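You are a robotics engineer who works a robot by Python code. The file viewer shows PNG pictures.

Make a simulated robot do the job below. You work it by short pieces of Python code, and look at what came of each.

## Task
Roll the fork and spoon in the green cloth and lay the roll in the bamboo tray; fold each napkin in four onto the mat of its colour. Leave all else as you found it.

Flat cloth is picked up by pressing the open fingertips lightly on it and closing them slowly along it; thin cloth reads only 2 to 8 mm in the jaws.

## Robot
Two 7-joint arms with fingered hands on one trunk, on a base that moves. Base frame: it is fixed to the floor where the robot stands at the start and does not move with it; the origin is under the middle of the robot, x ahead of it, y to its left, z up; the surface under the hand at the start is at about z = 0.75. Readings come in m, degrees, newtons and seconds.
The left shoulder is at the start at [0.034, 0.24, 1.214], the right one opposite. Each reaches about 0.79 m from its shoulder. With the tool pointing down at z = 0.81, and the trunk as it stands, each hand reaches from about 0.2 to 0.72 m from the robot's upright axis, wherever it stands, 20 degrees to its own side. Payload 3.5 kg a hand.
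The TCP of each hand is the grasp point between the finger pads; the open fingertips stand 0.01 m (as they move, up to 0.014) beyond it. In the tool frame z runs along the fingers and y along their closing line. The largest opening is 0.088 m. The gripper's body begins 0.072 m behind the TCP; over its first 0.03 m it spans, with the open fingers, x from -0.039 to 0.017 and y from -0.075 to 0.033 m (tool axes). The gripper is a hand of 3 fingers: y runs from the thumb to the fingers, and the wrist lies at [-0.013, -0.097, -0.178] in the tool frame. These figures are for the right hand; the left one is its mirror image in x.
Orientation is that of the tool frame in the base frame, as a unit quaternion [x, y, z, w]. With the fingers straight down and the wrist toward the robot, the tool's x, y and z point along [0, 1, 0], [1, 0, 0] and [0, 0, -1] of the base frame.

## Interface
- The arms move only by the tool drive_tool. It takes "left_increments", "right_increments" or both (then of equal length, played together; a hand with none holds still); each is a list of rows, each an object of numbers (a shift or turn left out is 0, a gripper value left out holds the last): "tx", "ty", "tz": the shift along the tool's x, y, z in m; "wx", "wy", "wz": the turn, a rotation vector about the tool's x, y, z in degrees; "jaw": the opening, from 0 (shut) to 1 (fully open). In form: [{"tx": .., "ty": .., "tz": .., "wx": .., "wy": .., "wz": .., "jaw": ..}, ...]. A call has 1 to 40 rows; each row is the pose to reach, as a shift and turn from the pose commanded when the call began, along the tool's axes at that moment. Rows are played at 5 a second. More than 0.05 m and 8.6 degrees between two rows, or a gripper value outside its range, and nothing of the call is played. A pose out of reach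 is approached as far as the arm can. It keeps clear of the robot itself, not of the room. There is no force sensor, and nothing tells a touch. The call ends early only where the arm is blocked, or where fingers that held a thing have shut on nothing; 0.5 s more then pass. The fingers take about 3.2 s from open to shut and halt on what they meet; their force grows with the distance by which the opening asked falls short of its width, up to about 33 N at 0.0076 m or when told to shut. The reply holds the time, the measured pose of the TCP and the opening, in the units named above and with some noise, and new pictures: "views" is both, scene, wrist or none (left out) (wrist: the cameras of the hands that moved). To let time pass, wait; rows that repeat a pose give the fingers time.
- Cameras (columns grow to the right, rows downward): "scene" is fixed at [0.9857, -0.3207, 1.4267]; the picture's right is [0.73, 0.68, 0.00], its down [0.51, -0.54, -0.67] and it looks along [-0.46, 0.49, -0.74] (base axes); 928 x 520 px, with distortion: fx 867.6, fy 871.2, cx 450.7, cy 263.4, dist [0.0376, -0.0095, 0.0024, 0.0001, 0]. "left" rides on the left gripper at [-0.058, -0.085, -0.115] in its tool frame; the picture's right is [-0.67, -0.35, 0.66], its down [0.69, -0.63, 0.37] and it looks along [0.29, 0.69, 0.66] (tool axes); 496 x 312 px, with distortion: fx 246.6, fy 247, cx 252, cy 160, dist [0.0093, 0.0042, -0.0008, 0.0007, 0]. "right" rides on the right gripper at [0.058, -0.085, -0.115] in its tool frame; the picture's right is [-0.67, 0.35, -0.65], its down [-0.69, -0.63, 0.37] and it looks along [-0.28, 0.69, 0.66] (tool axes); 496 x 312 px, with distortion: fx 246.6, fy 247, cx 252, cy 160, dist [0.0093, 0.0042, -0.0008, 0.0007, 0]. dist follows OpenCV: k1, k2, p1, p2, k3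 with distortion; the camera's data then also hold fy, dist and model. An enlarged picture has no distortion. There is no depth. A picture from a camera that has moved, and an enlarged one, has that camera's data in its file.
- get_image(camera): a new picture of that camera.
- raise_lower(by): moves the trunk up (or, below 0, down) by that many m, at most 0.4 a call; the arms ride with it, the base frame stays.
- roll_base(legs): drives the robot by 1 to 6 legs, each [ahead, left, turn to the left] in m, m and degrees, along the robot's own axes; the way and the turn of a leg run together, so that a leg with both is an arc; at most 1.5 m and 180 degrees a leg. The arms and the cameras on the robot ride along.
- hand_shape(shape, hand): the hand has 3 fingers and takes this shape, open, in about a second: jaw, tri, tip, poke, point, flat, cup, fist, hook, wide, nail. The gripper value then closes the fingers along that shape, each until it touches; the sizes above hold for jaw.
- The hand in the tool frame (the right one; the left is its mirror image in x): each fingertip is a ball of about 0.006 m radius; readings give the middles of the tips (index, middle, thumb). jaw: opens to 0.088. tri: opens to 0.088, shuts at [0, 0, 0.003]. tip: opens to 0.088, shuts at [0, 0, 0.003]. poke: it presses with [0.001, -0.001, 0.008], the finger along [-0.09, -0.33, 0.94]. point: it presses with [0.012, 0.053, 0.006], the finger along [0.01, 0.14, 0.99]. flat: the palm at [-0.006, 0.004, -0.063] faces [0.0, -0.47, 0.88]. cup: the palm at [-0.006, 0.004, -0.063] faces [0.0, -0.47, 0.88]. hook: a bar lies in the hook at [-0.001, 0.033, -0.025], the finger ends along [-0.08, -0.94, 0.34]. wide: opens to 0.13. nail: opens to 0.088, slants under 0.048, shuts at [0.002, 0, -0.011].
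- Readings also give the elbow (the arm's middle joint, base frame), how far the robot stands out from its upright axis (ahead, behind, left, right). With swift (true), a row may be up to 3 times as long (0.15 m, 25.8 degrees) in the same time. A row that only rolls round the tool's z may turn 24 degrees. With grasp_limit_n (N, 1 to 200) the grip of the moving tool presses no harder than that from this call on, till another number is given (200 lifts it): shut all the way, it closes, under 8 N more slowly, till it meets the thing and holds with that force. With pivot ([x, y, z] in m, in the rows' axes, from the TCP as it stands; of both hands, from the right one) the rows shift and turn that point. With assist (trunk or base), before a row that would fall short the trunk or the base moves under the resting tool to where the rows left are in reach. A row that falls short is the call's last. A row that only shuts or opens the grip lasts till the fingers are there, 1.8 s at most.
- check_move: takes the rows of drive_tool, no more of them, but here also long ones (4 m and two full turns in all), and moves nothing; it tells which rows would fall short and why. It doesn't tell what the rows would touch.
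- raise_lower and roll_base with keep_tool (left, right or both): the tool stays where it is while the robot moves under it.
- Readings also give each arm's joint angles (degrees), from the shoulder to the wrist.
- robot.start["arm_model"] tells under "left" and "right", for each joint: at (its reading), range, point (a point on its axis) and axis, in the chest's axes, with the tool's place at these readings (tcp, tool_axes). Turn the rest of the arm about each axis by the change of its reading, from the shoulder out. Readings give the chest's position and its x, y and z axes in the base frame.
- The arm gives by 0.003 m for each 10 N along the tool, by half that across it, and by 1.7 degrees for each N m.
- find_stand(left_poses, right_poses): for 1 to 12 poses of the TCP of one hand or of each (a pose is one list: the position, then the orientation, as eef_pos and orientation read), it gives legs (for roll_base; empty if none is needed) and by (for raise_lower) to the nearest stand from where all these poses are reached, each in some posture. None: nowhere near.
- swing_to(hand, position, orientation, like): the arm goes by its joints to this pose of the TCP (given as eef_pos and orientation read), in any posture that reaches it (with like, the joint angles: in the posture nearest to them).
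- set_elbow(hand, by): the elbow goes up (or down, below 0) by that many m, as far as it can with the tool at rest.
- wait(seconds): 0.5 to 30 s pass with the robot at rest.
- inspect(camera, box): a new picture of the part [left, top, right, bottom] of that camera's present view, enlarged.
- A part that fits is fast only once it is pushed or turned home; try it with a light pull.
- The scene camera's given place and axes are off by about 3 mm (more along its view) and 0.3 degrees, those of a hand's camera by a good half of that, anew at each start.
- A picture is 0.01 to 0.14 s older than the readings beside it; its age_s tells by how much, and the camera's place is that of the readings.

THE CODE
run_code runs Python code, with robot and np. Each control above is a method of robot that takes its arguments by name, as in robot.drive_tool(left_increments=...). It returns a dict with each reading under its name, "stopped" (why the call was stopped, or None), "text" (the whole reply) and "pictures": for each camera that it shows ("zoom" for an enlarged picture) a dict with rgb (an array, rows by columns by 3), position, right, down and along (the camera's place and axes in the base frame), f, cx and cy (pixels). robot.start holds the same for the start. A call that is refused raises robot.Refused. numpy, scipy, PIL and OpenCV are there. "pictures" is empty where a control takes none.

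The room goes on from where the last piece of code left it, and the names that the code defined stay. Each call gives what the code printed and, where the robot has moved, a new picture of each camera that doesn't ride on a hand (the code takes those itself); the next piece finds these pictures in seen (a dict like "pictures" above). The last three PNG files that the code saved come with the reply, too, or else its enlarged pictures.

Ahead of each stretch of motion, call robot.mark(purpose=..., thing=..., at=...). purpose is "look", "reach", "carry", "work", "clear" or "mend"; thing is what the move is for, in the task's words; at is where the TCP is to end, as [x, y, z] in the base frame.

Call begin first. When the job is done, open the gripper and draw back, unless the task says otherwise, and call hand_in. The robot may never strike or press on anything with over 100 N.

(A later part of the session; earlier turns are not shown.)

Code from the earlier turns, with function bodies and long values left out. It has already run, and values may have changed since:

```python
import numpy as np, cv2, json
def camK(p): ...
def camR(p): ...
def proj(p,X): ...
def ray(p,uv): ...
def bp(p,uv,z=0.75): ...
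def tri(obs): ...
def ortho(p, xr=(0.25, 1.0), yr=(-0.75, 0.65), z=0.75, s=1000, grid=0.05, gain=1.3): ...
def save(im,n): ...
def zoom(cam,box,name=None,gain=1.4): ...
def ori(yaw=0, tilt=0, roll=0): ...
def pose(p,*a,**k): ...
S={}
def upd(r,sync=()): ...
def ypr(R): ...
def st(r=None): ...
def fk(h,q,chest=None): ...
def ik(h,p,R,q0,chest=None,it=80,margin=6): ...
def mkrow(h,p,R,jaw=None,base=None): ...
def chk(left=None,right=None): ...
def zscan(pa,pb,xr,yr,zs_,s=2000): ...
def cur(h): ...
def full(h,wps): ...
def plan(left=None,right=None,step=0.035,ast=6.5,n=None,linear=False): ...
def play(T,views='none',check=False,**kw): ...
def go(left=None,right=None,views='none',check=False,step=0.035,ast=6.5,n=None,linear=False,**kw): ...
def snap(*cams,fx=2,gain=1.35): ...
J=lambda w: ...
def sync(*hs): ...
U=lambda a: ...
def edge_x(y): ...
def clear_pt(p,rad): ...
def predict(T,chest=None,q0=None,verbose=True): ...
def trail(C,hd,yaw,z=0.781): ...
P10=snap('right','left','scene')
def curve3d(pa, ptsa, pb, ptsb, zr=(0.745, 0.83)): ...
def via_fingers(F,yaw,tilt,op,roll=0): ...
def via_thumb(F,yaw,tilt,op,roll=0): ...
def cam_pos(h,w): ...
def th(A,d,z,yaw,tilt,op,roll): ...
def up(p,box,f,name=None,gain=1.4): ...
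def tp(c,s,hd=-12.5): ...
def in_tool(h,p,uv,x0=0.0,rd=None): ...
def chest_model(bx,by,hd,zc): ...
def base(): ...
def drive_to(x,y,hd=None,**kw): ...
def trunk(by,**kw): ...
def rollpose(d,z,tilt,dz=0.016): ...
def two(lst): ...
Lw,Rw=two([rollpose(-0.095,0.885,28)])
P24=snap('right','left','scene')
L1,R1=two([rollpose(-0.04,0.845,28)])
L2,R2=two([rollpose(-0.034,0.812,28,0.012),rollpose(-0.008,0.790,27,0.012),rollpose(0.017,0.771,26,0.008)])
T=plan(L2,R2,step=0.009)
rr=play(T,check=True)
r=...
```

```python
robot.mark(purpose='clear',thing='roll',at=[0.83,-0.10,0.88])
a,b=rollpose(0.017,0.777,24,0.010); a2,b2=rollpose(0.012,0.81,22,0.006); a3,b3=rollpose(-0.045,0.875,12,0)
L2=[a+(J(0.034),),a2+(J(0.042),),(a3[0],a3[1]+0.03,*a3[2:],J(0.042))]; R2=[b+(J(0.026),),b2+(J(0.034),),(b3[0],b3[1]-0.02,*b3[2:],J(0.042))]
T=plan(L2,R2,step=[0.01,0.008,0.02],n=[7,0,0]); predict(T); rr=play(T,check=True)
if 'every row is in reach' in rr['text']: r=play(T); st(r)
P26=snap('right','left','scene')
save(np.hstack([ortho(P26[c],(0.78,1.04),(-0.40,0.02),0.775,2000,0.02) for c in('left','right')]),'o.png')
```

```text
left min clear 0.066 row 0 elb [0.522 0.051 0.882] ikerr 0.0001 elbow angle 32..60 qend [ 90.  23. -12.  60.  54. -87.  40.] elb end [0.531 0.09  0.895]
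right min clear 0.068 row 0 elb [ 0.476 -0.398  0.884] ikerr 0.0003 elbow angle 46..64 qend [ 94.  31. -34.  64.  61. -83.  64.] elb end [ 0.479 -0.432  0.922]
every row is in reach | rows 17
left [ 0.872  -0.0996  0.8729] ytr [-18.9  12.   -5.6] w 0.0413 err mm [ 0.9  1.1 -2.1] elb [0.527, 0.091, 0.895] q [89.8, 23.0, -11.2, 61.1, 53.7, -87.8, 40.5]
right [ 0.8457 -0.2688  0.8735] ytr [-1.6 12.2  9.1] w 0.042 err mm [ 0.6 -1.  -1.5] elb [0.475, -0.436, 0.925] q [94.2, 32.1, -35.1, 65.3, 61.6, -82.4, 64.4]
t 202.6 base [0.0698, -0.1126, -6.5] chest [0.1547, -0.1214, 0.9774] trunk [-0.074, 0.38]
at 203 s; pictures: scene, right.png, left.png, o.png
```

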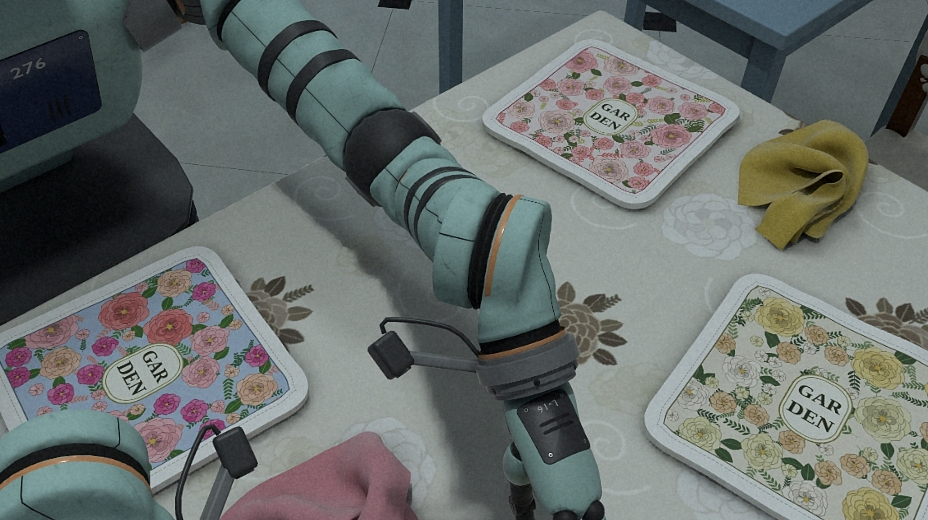

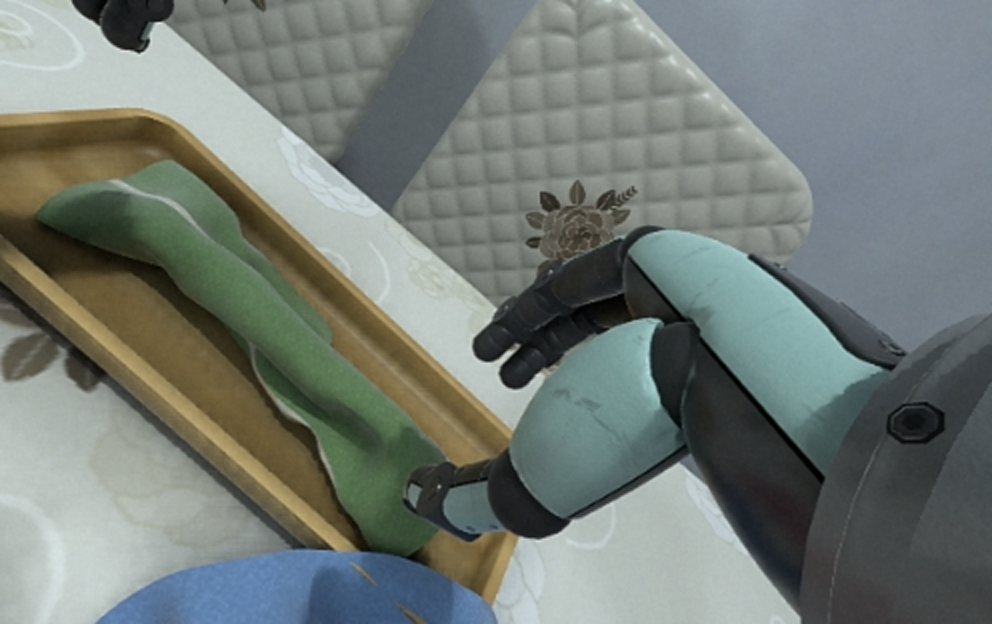

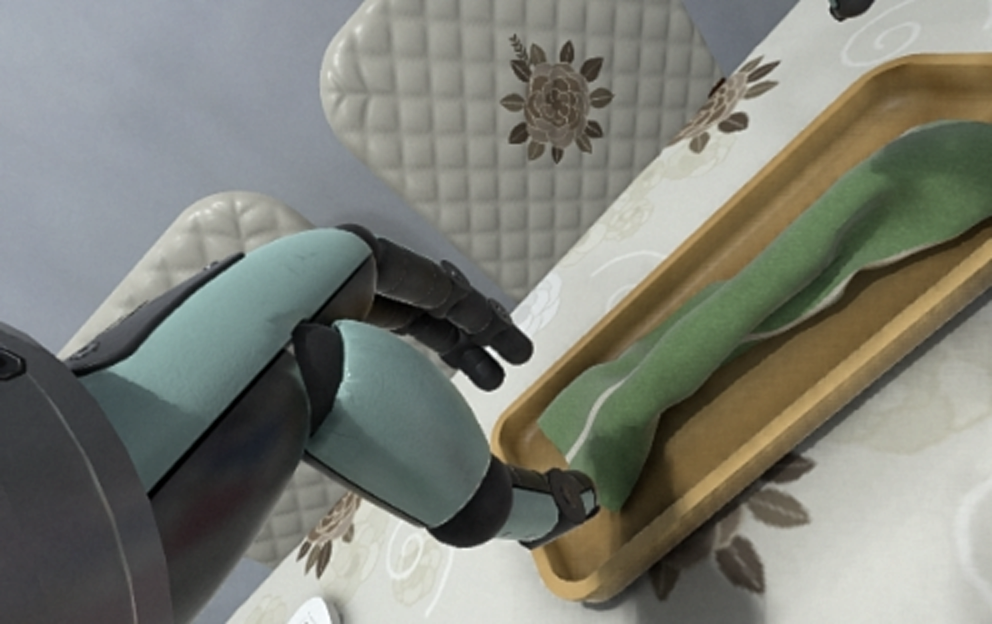

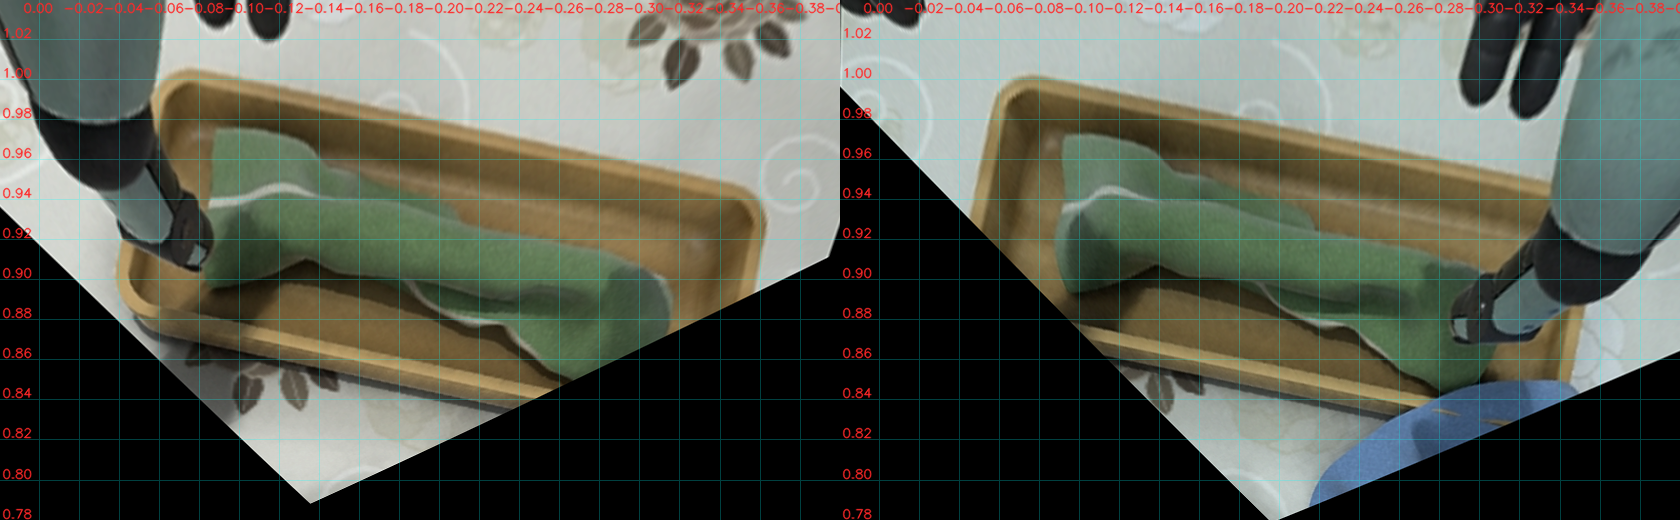

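```python
za=zoom('right',[5,60,175,200],None); zb=zoom('right',[100,160,270,300],None); zc=zoom('left',[245,130,405,290],None); zd=zoom('left',[350,40,496,180],None)
f=lambda p: np.clip(cv2.resize(p['rgb'],None,fx=1.8,fy=1.8,interpolation=cv2.INTER_CUBIC)*1.6,0,255).astype(np.uint8)
save(np.vstack([np.hstack([f(za),f(zb)]),np.hstack([f(zc),f(zd)])]),'z.png')
print('tail corner',tri([(P26['left'],(269,211)),(P26['right'],(83.5,80))]))
print('stripe end',tri([(P26['left'],(284,230)),(P26['right'],(56,91))]))
print('kink',tri([(P26['left'],(361,140.5)),(P26['right'],(165,168))]))
```

```text
tail corner (array([ 0.9788, -0.0878,  0.7684]), [0.8832142012024807, 0.9591872473029431])
stripe end (array([ 0.9482, -0.0838,  0.7616]), [0.8372271877455205, 0.9247923200245491])
kink (array([ 0.9429, -0.2149,  0.7616]), [0.27485575284867053, 0.26834812083624204])
at 203 s; pictures: z.png
```

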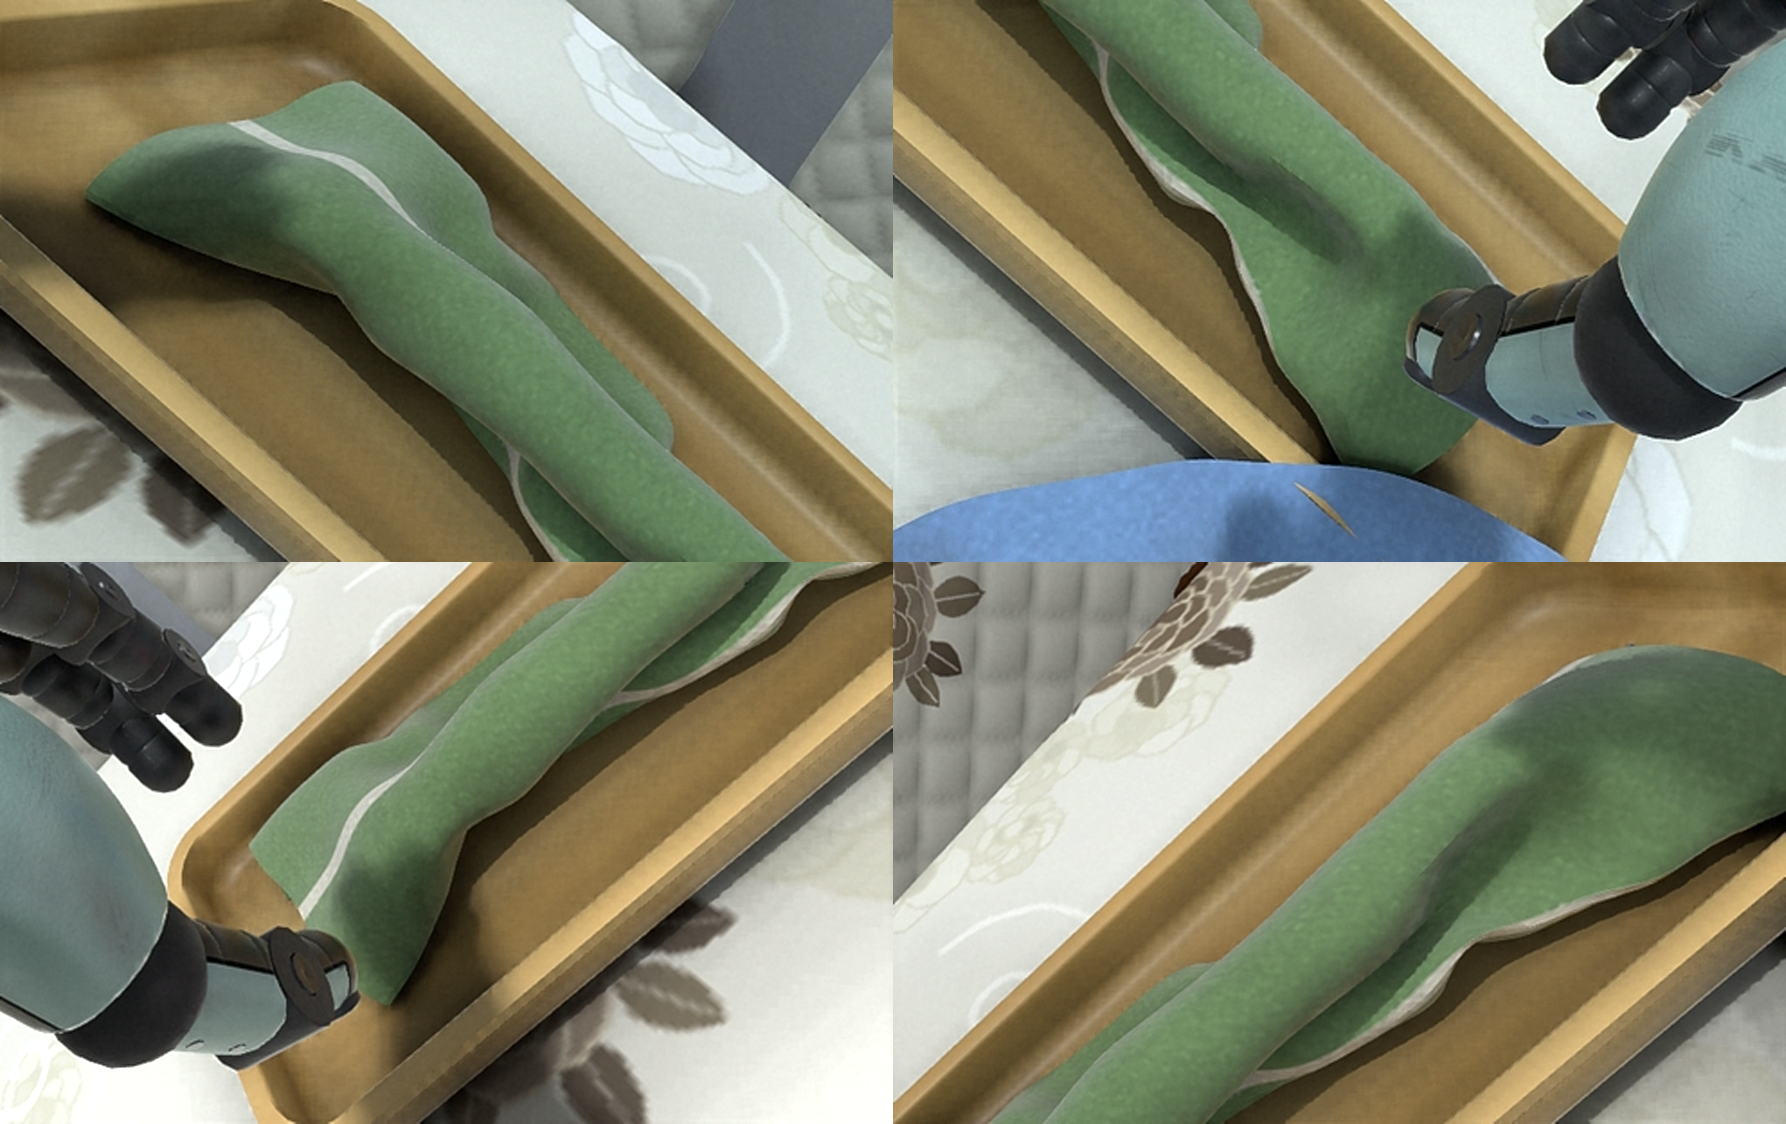

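```python
robot.mark(purpose='reach',thing='pink napkin',at=[0.66,-0.02,0.92])
Lw=[(0.80,-0.04,0.90,-22,8,-3)]; Rw=[(0.78,-0.33,0.90,4,8,4)]
T=plan(Lw,Rw,step=0.03); predict(T)
r=play(T); st(r)
r=trunk(0.13,keep_tool='both'); st(r)
Lw=[(0.68,0.0,0.92,-25,-12,0)]; Rw=[(0.65,-0.36,0.92,5,-12,0)]
T=plan(Lw,Rw,step=0.03); predict(T); rr=play(T,check=True)
if 'every row is in reach' in rr['text']: r=play(T); st(r)
P27=snap('right','left','scene')
save(np.hstack([ortho(P27[c],(0.55,0.98),(-0.55,0.02),0.775,1500,0.05) for c in('left','right')]),'o.png')
```

```text
left min clear 0.048 row 3 elb [0.521 0.137 0.864] ikerr 0.0000 elbow angle 68..85 qend [  82.   29.   -5.   85.   70. -115.   51.] elb end [0.521 0.137 0.864]
right min clear 0.105 row 1 elb [ 0.468 -0.472  0.921] ikerr 0.0000 elbow angle 70..83 qend [ 89.  45. -31.  83.  78. -97.  63.] elb end [ 0.453 -0.504  0.923]
left [ 0.8002 -0.039   0.8983] ytr [-21.8   7.9  -3. ] w 0.0413 err mm [ 0.2  1.  -1.7] elb [0.517, 0.144, 0.869] q [81.6, 30.4, -6.8, 85.1, 71.4, -113.7, 51.6]
right [ 0.7806 -0.3314  0.8986] ytr [4.1 8.  4.3] w 0.0421 err mm [ 0.6 -1.4 -1.4] elb [0.448, -0.505, 0.925] q [88.8, 44.8, -30.2, 82.9, 77.8, -97.1, 62.8]
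t 203.9 base [0.0698, -0.1126, -6.5] chest [0.1543, -0.1215, 0.9777] trunk [-0.074, 0.38]
left [ 0.801  -0.0397  0.8966] ytr [-21.9   7.9  -3.1] w 0.0413 err mm [0. 0. 0.] elb [0.439, 0.138, 0.987] q [64.3, 22.5, -14.7, 62.4, 53.9, -76.5, 28.1]
right [ 0.7815 -0.3311  0.897 ] ytr [4.1 7.9 4.4] w 0.0421 err mm [0. 0. 0.] elb [0.389, -0.461, 1.032] q [71.9, 31.7, -39.0, 59.0, 62.1, -65.6, 43.4]
t 206.5 base [0.0698, -0.1126, -6.5] chest [0.0935, -0.1149, 1.1251] trunk [-0.204, 0.25]
left min clear 0.152 row 4 elb [0.427 0.172 0.968] ikerr 0.0000 elbow angle 68..87 qend [  58.   27.  -13.   87.   80. -125.   55.] elb end [0.427 0.172 0.968]
right min clear 0.213 row 0 elb [ 0.386 -0.477  1.029] ikerr 0.0000 elbow angle 66..86 qend [  68.   46.  -39.   86.   88. -103.   64.] elb end [ 0.36  -0.529  1.042]
every row is in reach | rows 5
left [0.6794 0.0001 0.921 ] ytr [-25.1 -11.7   0.1] w 0.0413 err mm [-0.6  0.1  1. ] elb [0.423, 0.176, 0.971] q [58.3, 28.1, -13.7, 87.6, 80.9, -124.7, 55.1]
right [ 0.649  -0.3602  0.9202] ytr [  5.  -11.6  -0.4] w 0.0421 err mm [-1.  -0.2  0.2] elb [0.355, -0.529, 1.044] q [67.7, 46.0, -39.5, 87.0, 88.2, -103.3, 64.7]
t 207.9 base [0.0698, -0.1126, -6.5] chest [0.0923, -0.1148, 1.1251] trunk [-0.204, 0.25]
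at 208 s; pictures: scene, right.png, left.png, o.png
```

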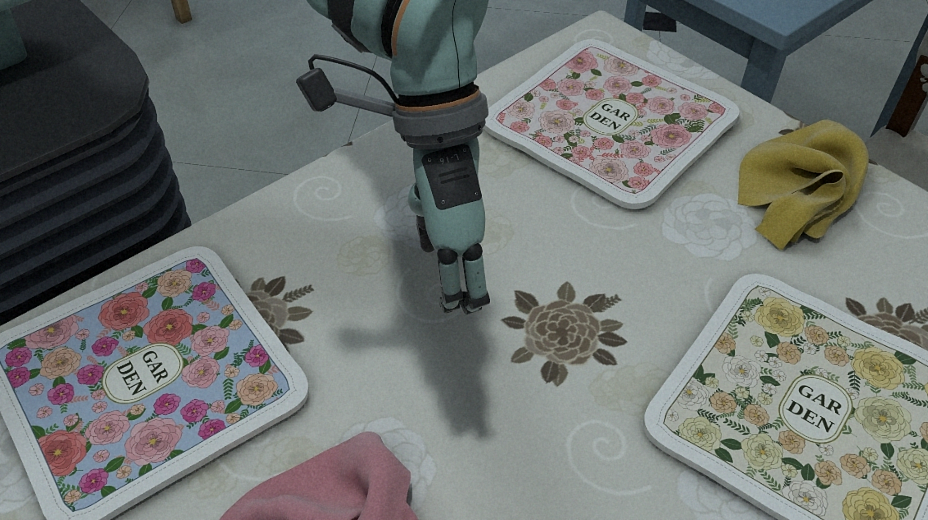

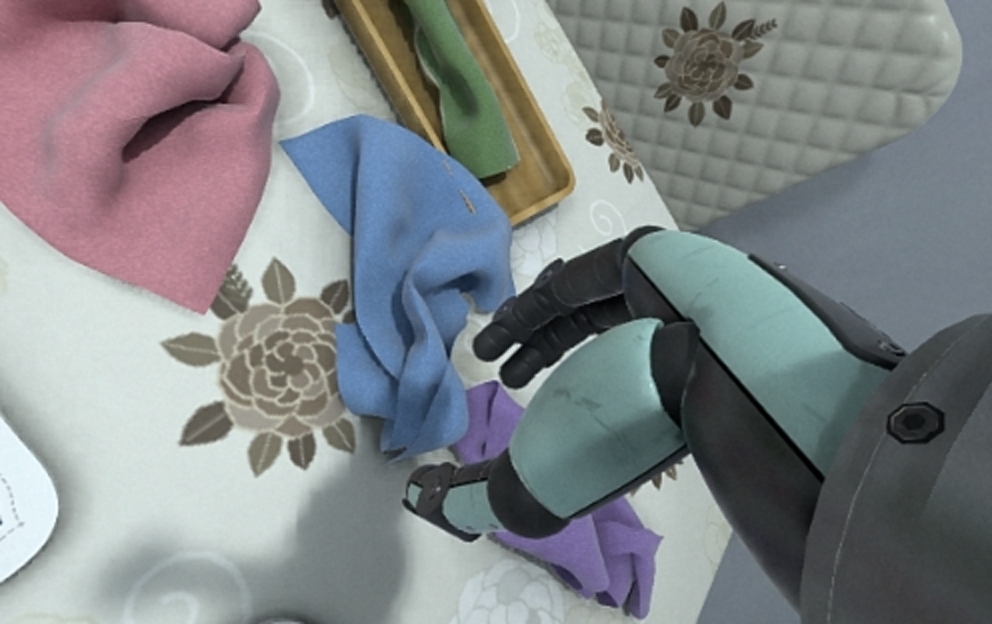

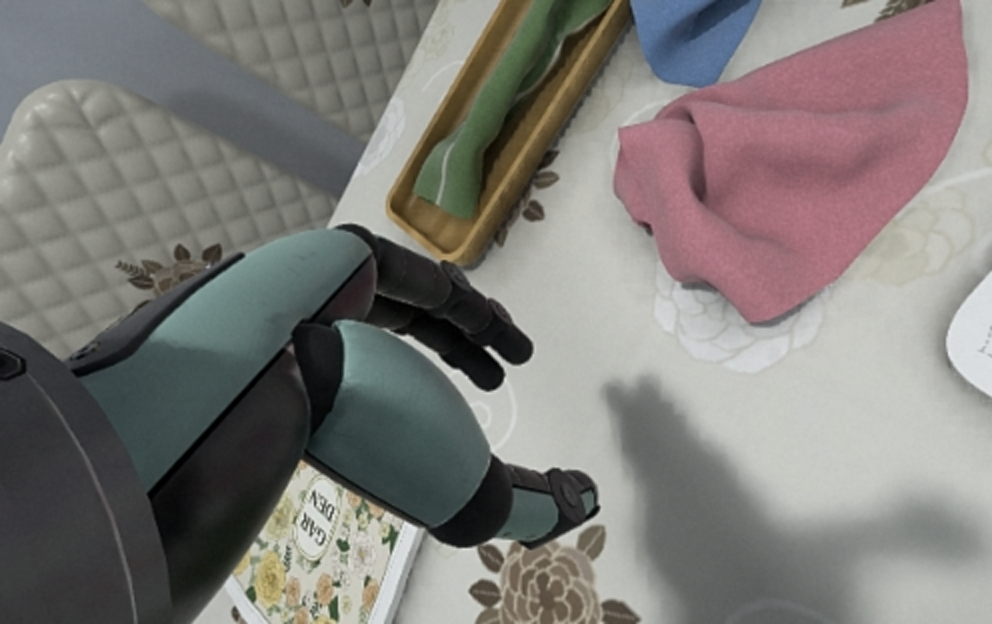

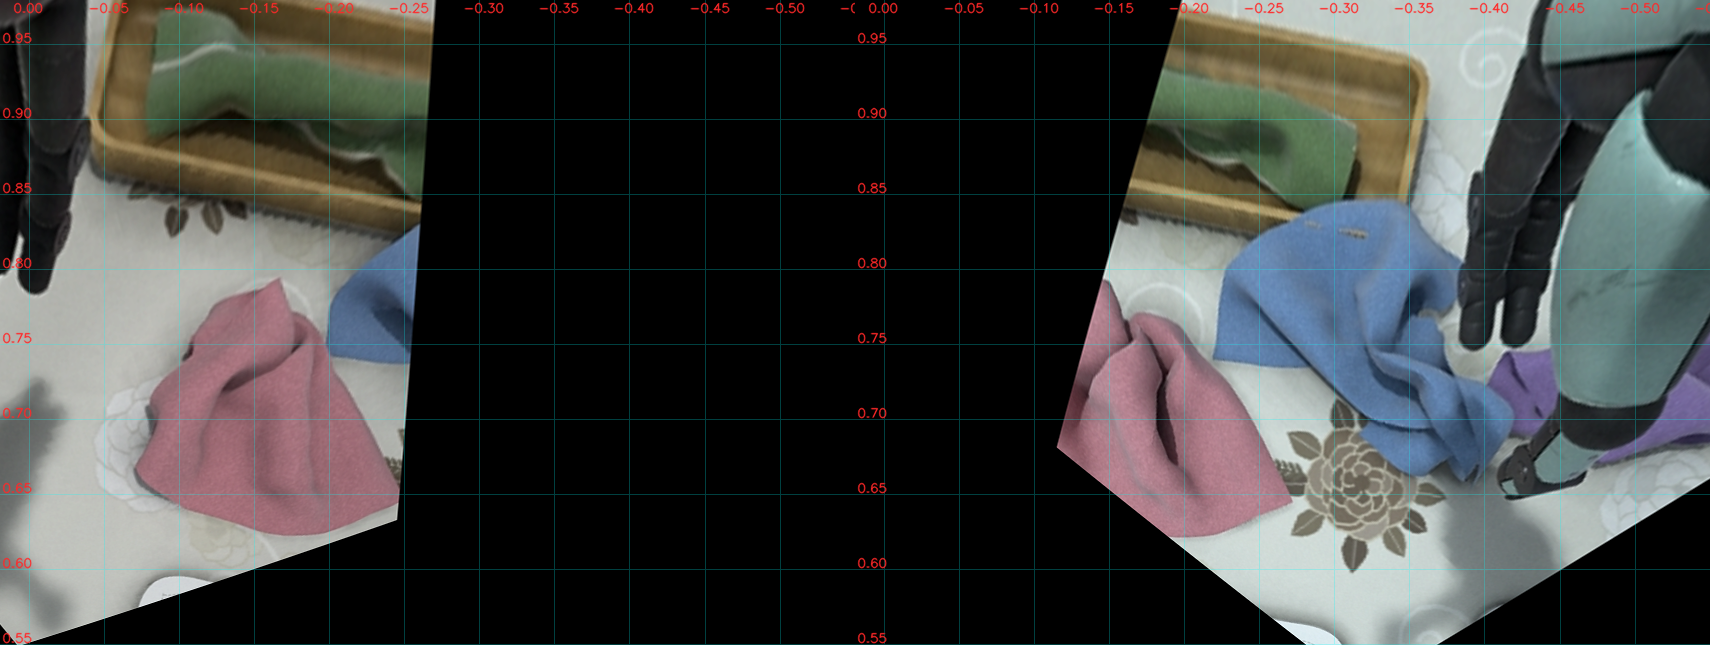

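```python
def big(p,f=2,g=1.6): return np.clip(cv2.resize(p['rgb'],None,fx=f,fy=f,interpolation=cv2.INTER_CUBIC)*g,0,255).astype(np.uint8)
za=zoom('left',[290,0,496,170]); zb=zoom('right',[0,0,190,165]); zs=zoom('scene',[210,400,450,520],'z1.png',1.9)
save(np.hstack([big(za,1.9),big(zb,1.9)]),'z2.png')
save(np.hstack([up(P24['left'],(300,120,496,312),3),up(P24['right'],(0,120,196,312),3),up(P10['left'],(90,0,286,192),3)]),'z3.png')
```

```text
at 208 s; pictures: z1.png, z2.png, z3.png
```

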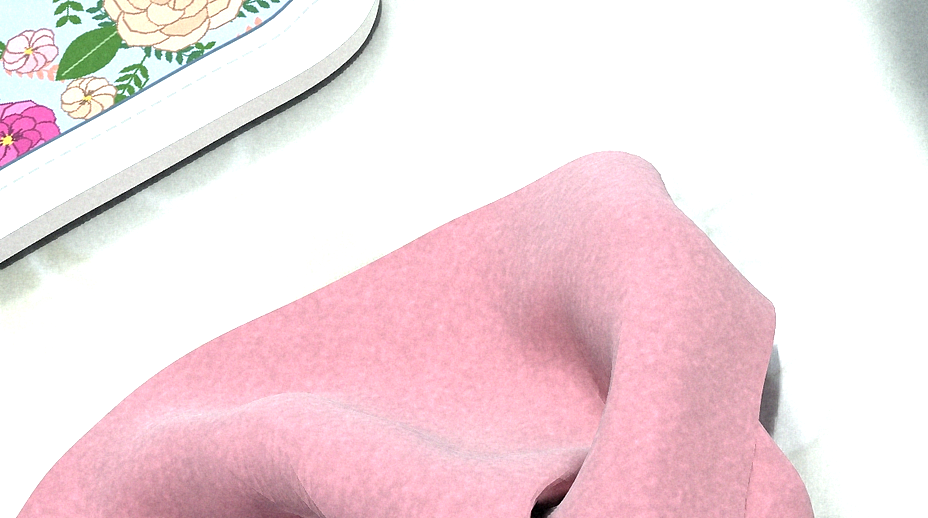

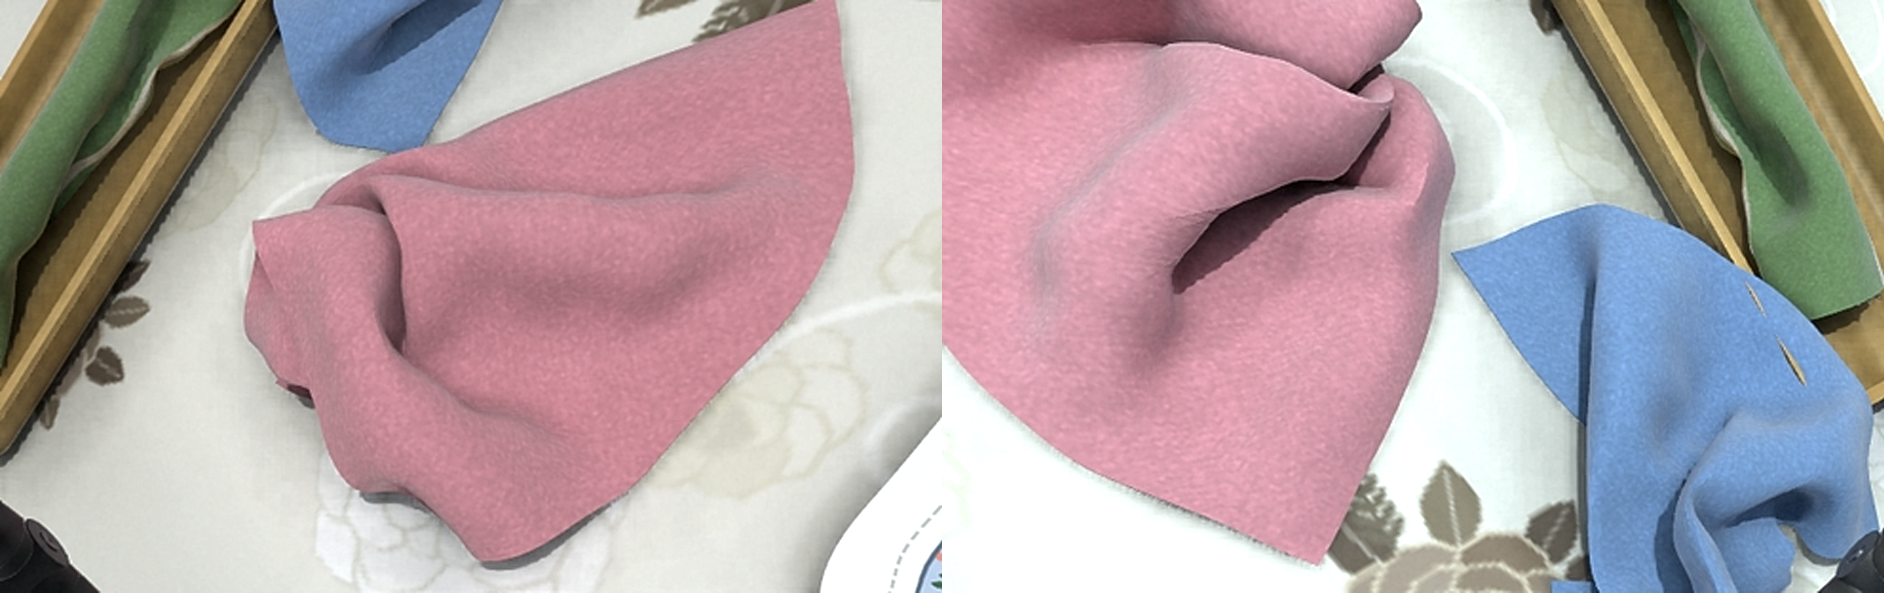

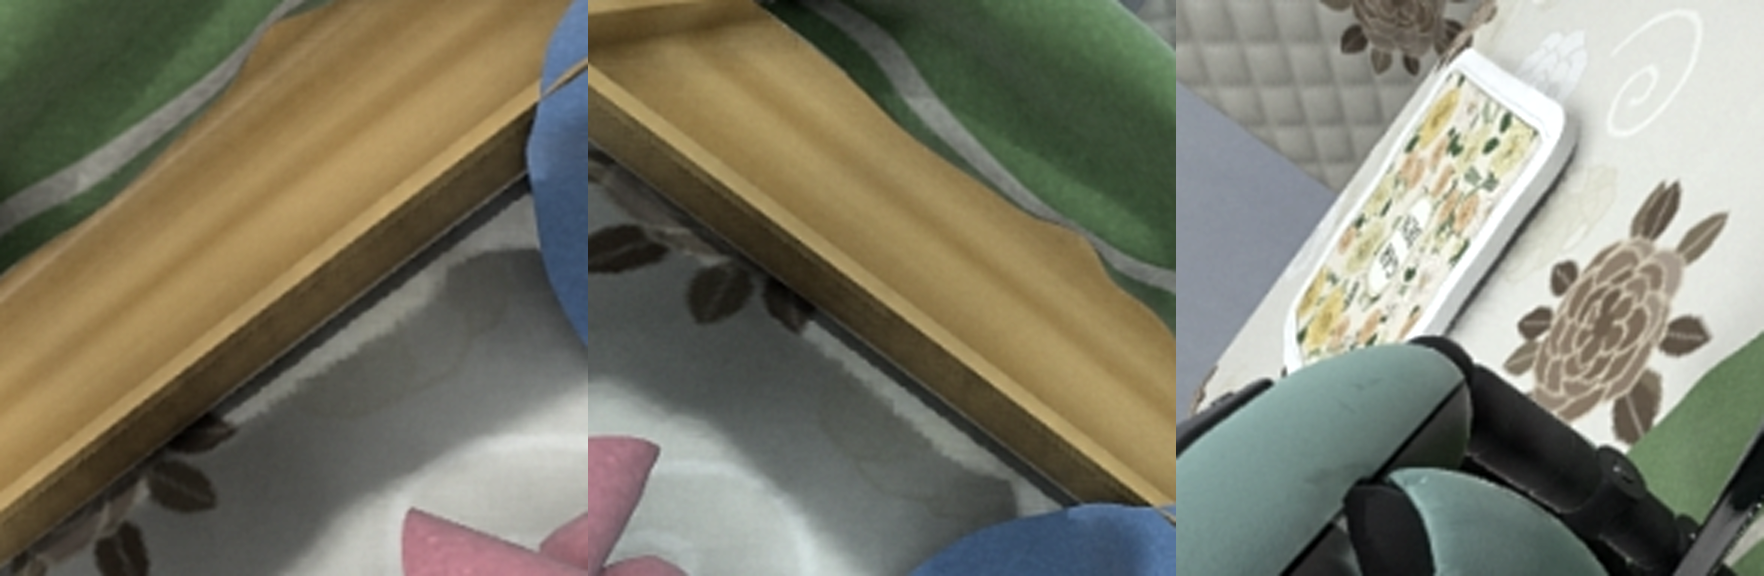

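```python
print('B',tri([(za,np.array((358,490))/1.9),(zs,(775,305))]))
print('arch',tri([(za,np.array((484,561))/1.9),(zs,(630,153))]))
print('A',tri([(za,np.array((834,-3))/1.9),(zb,np.array((1318-942,565))/1.9)]), bp(zb,np.array((1318-942,565))/1.9,0.752))
print('tip',tri([(za,np.array((254,220))/1.9),(zb,np.array((1421-942,15))/1.9)]))
curve3d(zs,[(100,440),(200,350),(330,280),(460,215),(560,172),(610,151),(655,168),(680,208),(730,260),(775,305),(765,390),(750,480)],za,np.array([(834,0),(853,150),(830,260),(760,350),(660,460),(600,510),(540,550),(490,562),(465,545),(420,500),(395,490),(358,490),(335,460),(315,410),(310,390)])/1.9)
```

```text
B (array([ 0.7151, -0.0812,  0.766 ]), [0.3758510684934143, 1.0619327018963416])
arch (array([ 0.6671, -0.0744,  0.7671]), [6.711821266259925, 16.059346423372947])
A (array([ 0.6506, -0.2693,  0.7494]), [0.9691138492001723, 0.9151308812518731]) [ 0.6505 -0.2696  0.752 ]
tip (array([ 0.7816, -0.1584,  0.7904]), [1.438465919728163, 1.6521671503332396])
(100, 440) [ 0.6251 -0.1983  0.7505] 0.6
(200, 350) [ 0.6256 -0.1708  0.7535] 0.2
(330, 280) [ 0.6333 -0.1402  0.7535] 1.2
(460, 215) [ 0.6431 -0.1102  0.7555] 0.6
(560, 172) [ 0.6533 -0.0887  0.7595] 0.7
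(610, 151) [ 0.6596 -0.0787  0.7635] 0.5
(655, 168) [ 0.6685 -0.0735  0.76  ] 0.3
(680, 208) [ 0.6795 -0.0764  0.759 ] 0.1
(730, 260) [ 0.7028 -0.0828  0.7725] 0.1
(775, 305) [ 0.7148 -0.0812  0.7655] 0.1
(765, 390) [ 0.736  -0.1043  0.7875] 0.4
(750, 480) [ 0.7411 -0.1148  0.7695] 10.7
at 208 s; pictures: none, as the robot has not moved
```

```python
E=np.array([0.700,-0.082]); din=U(-100)
def thL(d,z,op=0.036,yaw=-78,tilt=38): return via_thumb((*(E+d*din),z),yaw,tilt,op)
Lw=[thL(-0.045,0.82,yaw=-65,tilt=25),thL(-0.018,0.7585)]
Rw=[(0.62,-0.35,0.91,15,-8,0),(0.60,-0.33,0.90,25,0,0)]
T=plan(Lw+[thL(0.016,0.7585)],Rw+Rw[-1:],step=[0.03,0.018,0.008]); predict(T); rr=play(T,check=True)
robot.mark(purpose='reach',thing='pink napkin',at=[0.70,-0.10,0.765])
if 'every row is in reach' in rr['text']: r=go(Lw,Rw,step=[0.03,0.018]); st(r)
P28=snap('right','left','scene')
```

```text
left min clear 0.050 row 13 elb [0.402 0.119 0.928] ikerr 0.0002 elbow angle 37..87 qend [ 53.  10.   5.  40. 108. -81. -70.] elb end [0.398 0.106 0.923]
right min clear 0.182 row 12 elb [ 0.307 -0.561  0.998] ikerr 0.0002 elbow angle 87..106 qend [ 53.  50. -33. 106.  80. -88.  46.] elb end [ 0.307 -0.561  0.998]
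every row is in reach | rows 18
left [ 0.7066 -0.0813  0.7762] ytr [-77.9  38.    0.1] w 0.0363 err mm [-0.3  0.5  1.2] elb [0.399, 0.124, 0.927] q [52.8, 13.5, 6.7, 38.9, 111.1, -84.7, -69.2]
right [ 0.5985 -0.3299  0.9007] ytr [25.1  0.1 -0.5] w 0.0421 err mm [-1.5  0.1  0.7] elb [0.304, -0.562, 1.002] q [53.1, 50.2, -33.6, 107.1, 80.1, -87.7, 46.9]
t 211.0 base [0.0698, -0.1126, -6.5] chest [0.0922, -0.1149, 1.1251] trunk [-0.204, 0.25]
at 211 s; pictures: scene, right.png, left.png
```

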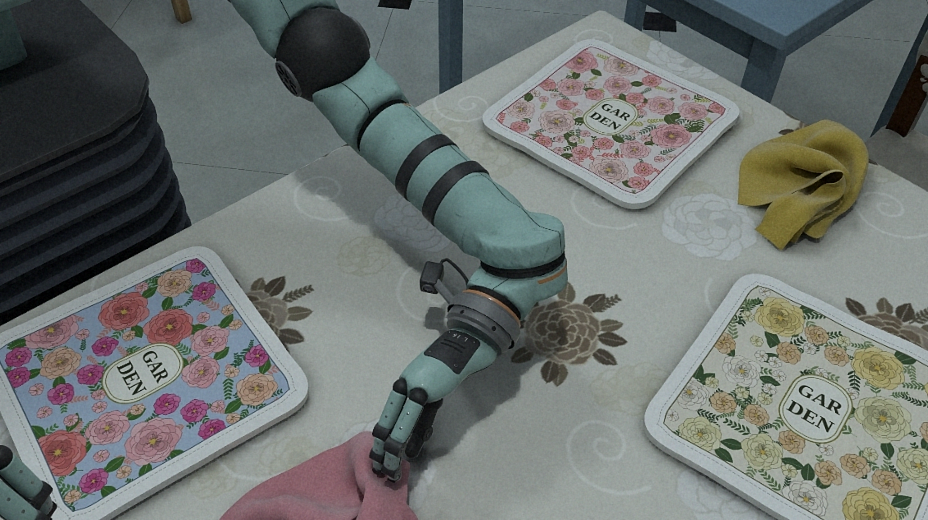

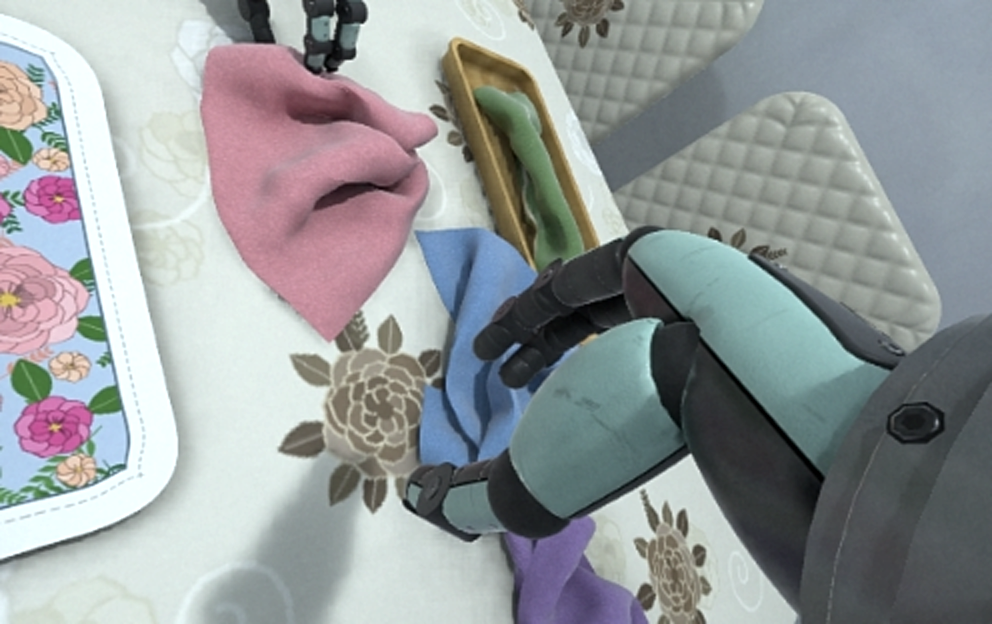

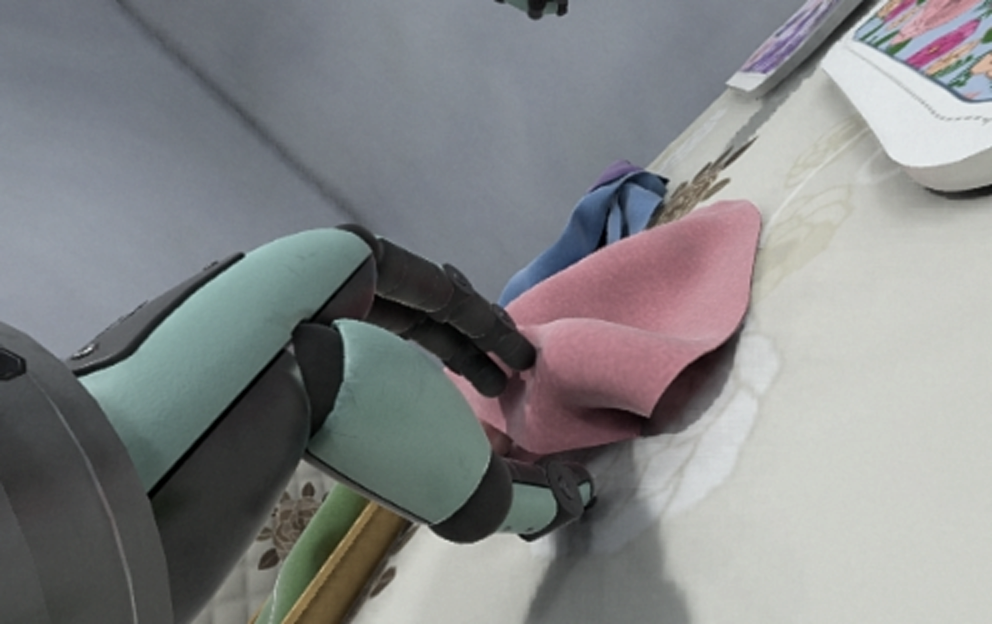

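```python
P=snap('right','left','scene')
print(S.keys() if hasattr(S,'keys') else S)
print(cur('left'),cur('right'))
```

```text
dict_keys(['stopped', 'time_s', 'left_eef_pos', 'left_orientation', 'left_gripper_width', 'left_shape', 'left_fingertips', 'left_joint angles', 'left_elbow', 'right_eef_pos', 'right_orientation', 'right_gripper_width', 'right_shape', 'right_fingertips', 'right_joint angles', 'right_elbow', 'trunk travel left (down, up)', 'robot x, y, heading', 'stands out', 'chest position', 'chest axes', 'arm_model', 'right hand out of reach, approached as far as the arm can', 'taken', "left joints allow a turn about the tool's z of", "right joints allow a turn about the tool's z of"])
[  0.7069  -0.0818   0.775  -78.      38.       0.       0.4091] [ 0.6    -0.33    0.9    25.     -0.      0.      0.4773]
at 211 s; pictures: right.png, left.png
```

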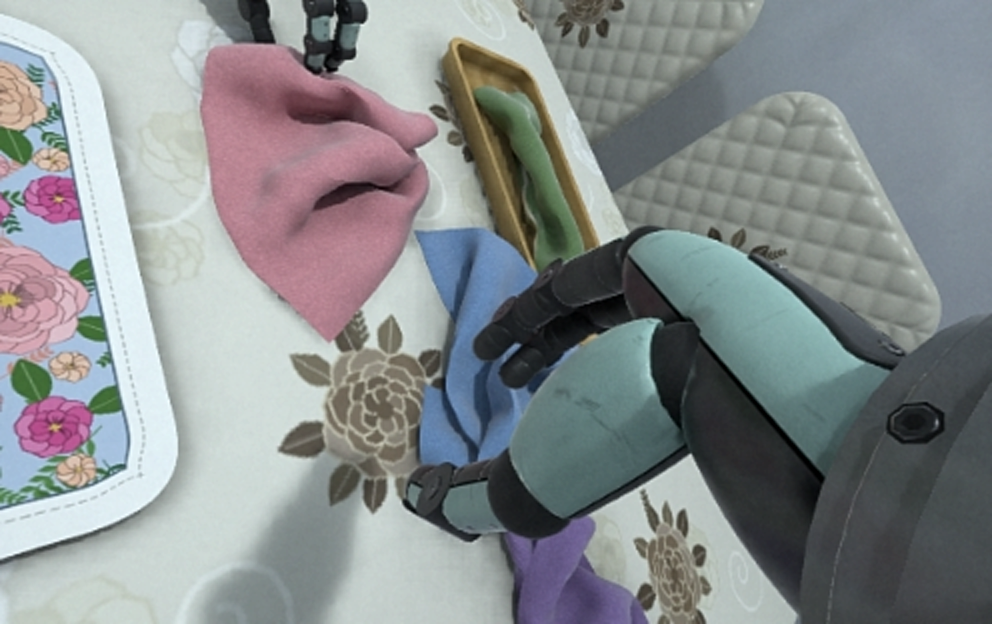

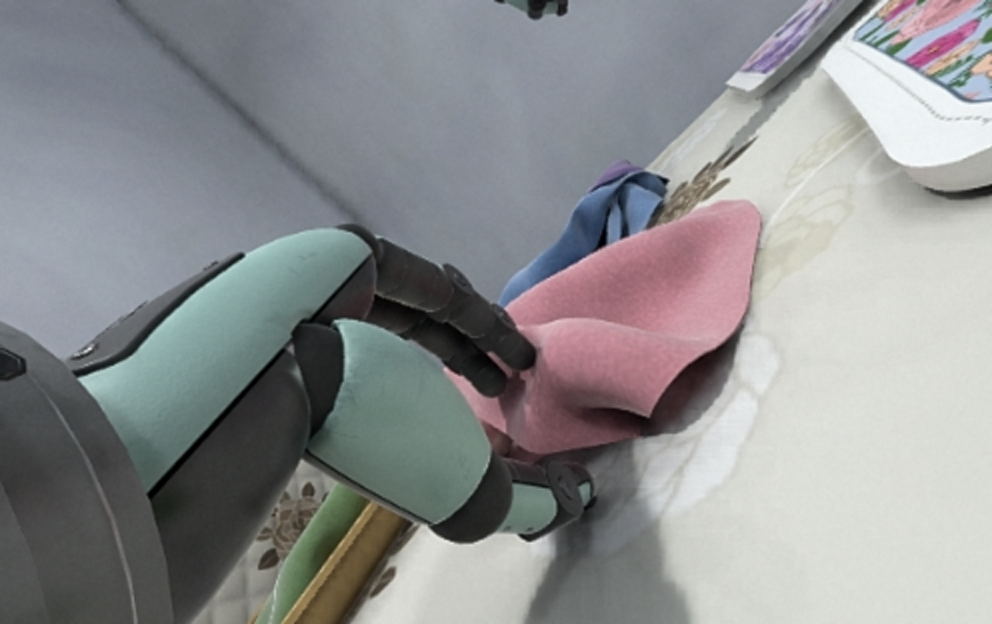

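```python
save(big(P['scene'],1.5,1.2),'scene.png')
z1=zoom('left',(220,130,390,260),'zl.png',1.6)
z2=zoom('right',(90,10,240,180),'zr.png',1.4)
print(S['left_fingertips'])
```

```text
[[-0.0055, 0.0242, 0.0028], [0.0088, 0.0241, 0.0033], [0.0001, -0.0249, 0.0021]]
at 211 s; pictures: scene.png, zl.png, zr.png
```

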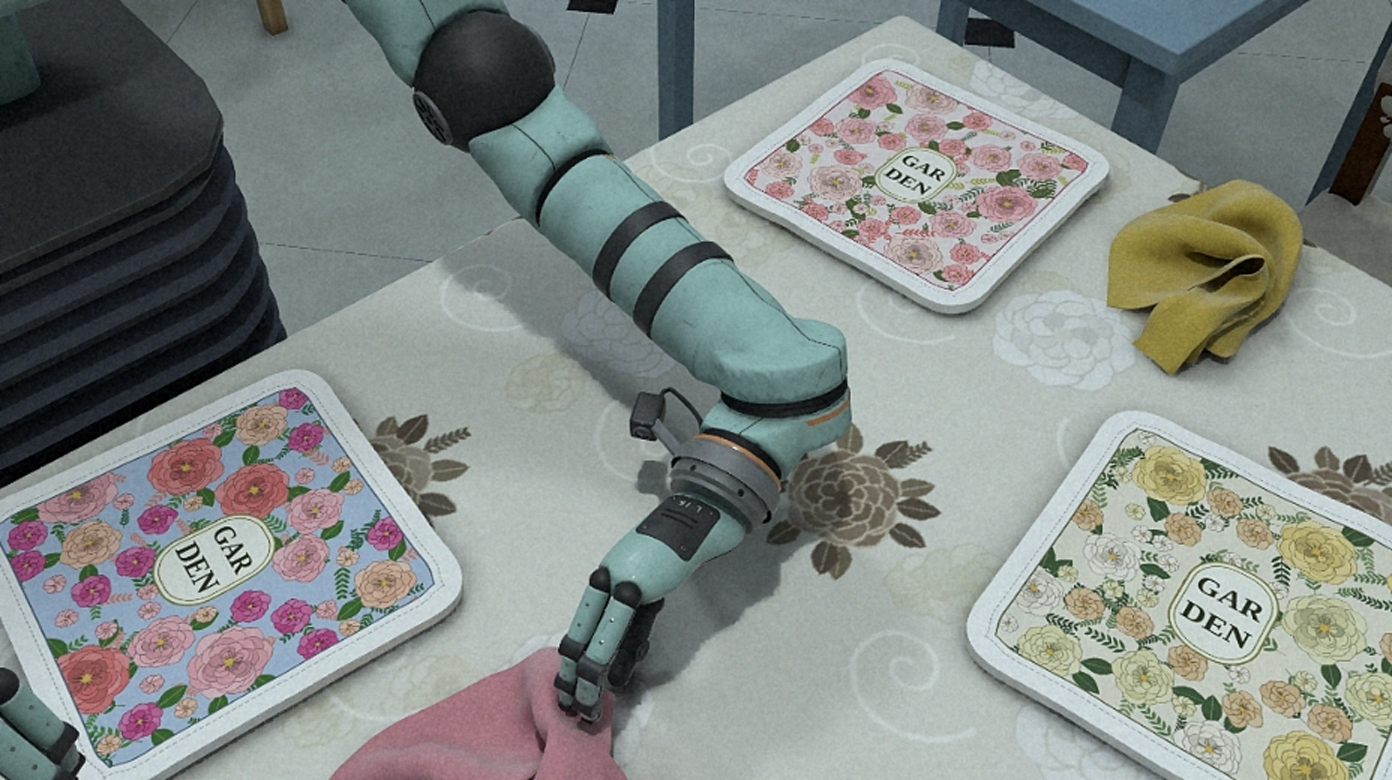

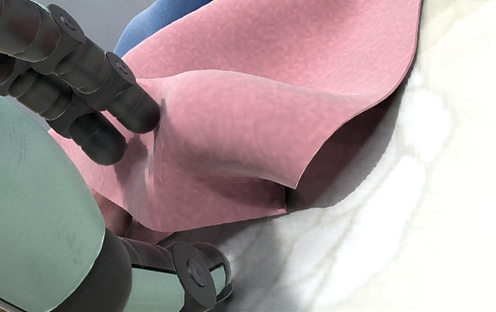

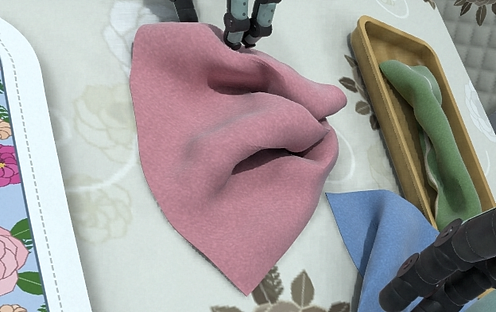

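```python
robot.mark(purpose='reach',thing='pink napkin',at=list(thL(0.016,0.7585,0.046)[:3]))
r=go(left=[thL(-0.006,0.7575,0.046),thL(0.016,0.7585,0.046)],step=0.008)
st(r)
P=snap('right','left'); P29=dict(P)
z1=zoom('left',(200,130,370,260),'zl.png',1.6)
```

```text
left [ 0.7012 -0.1192  0.7797] ytr [-77.9  37.8   0.1] w 0.0451 err mm [-0.6 -0.1  1.6] elb [0.393, 0.107, 0.921] q [52.3, 10.1, 4.8, 42.5, 107.5, -80.2, -67.6]
right [ 0.5987 -0.3302  0.9007] ytr [25.1  0.1 -0.5] w 0.0421 err mm [-1.3 -0.2  0.7] elb [0.304, -0.562, 1.002] q [53.1, 50.2, -33.6, 107.0, 80.1, -87.8, 46.9]
t 213.1 base [0.0698, -0.1126, -6.5] chest [0.0923, -0.1152, 1.1251] trunk [-0.204, 0.25]
at 213 s; pictures: scene, right.png, left.png, zl.png
```

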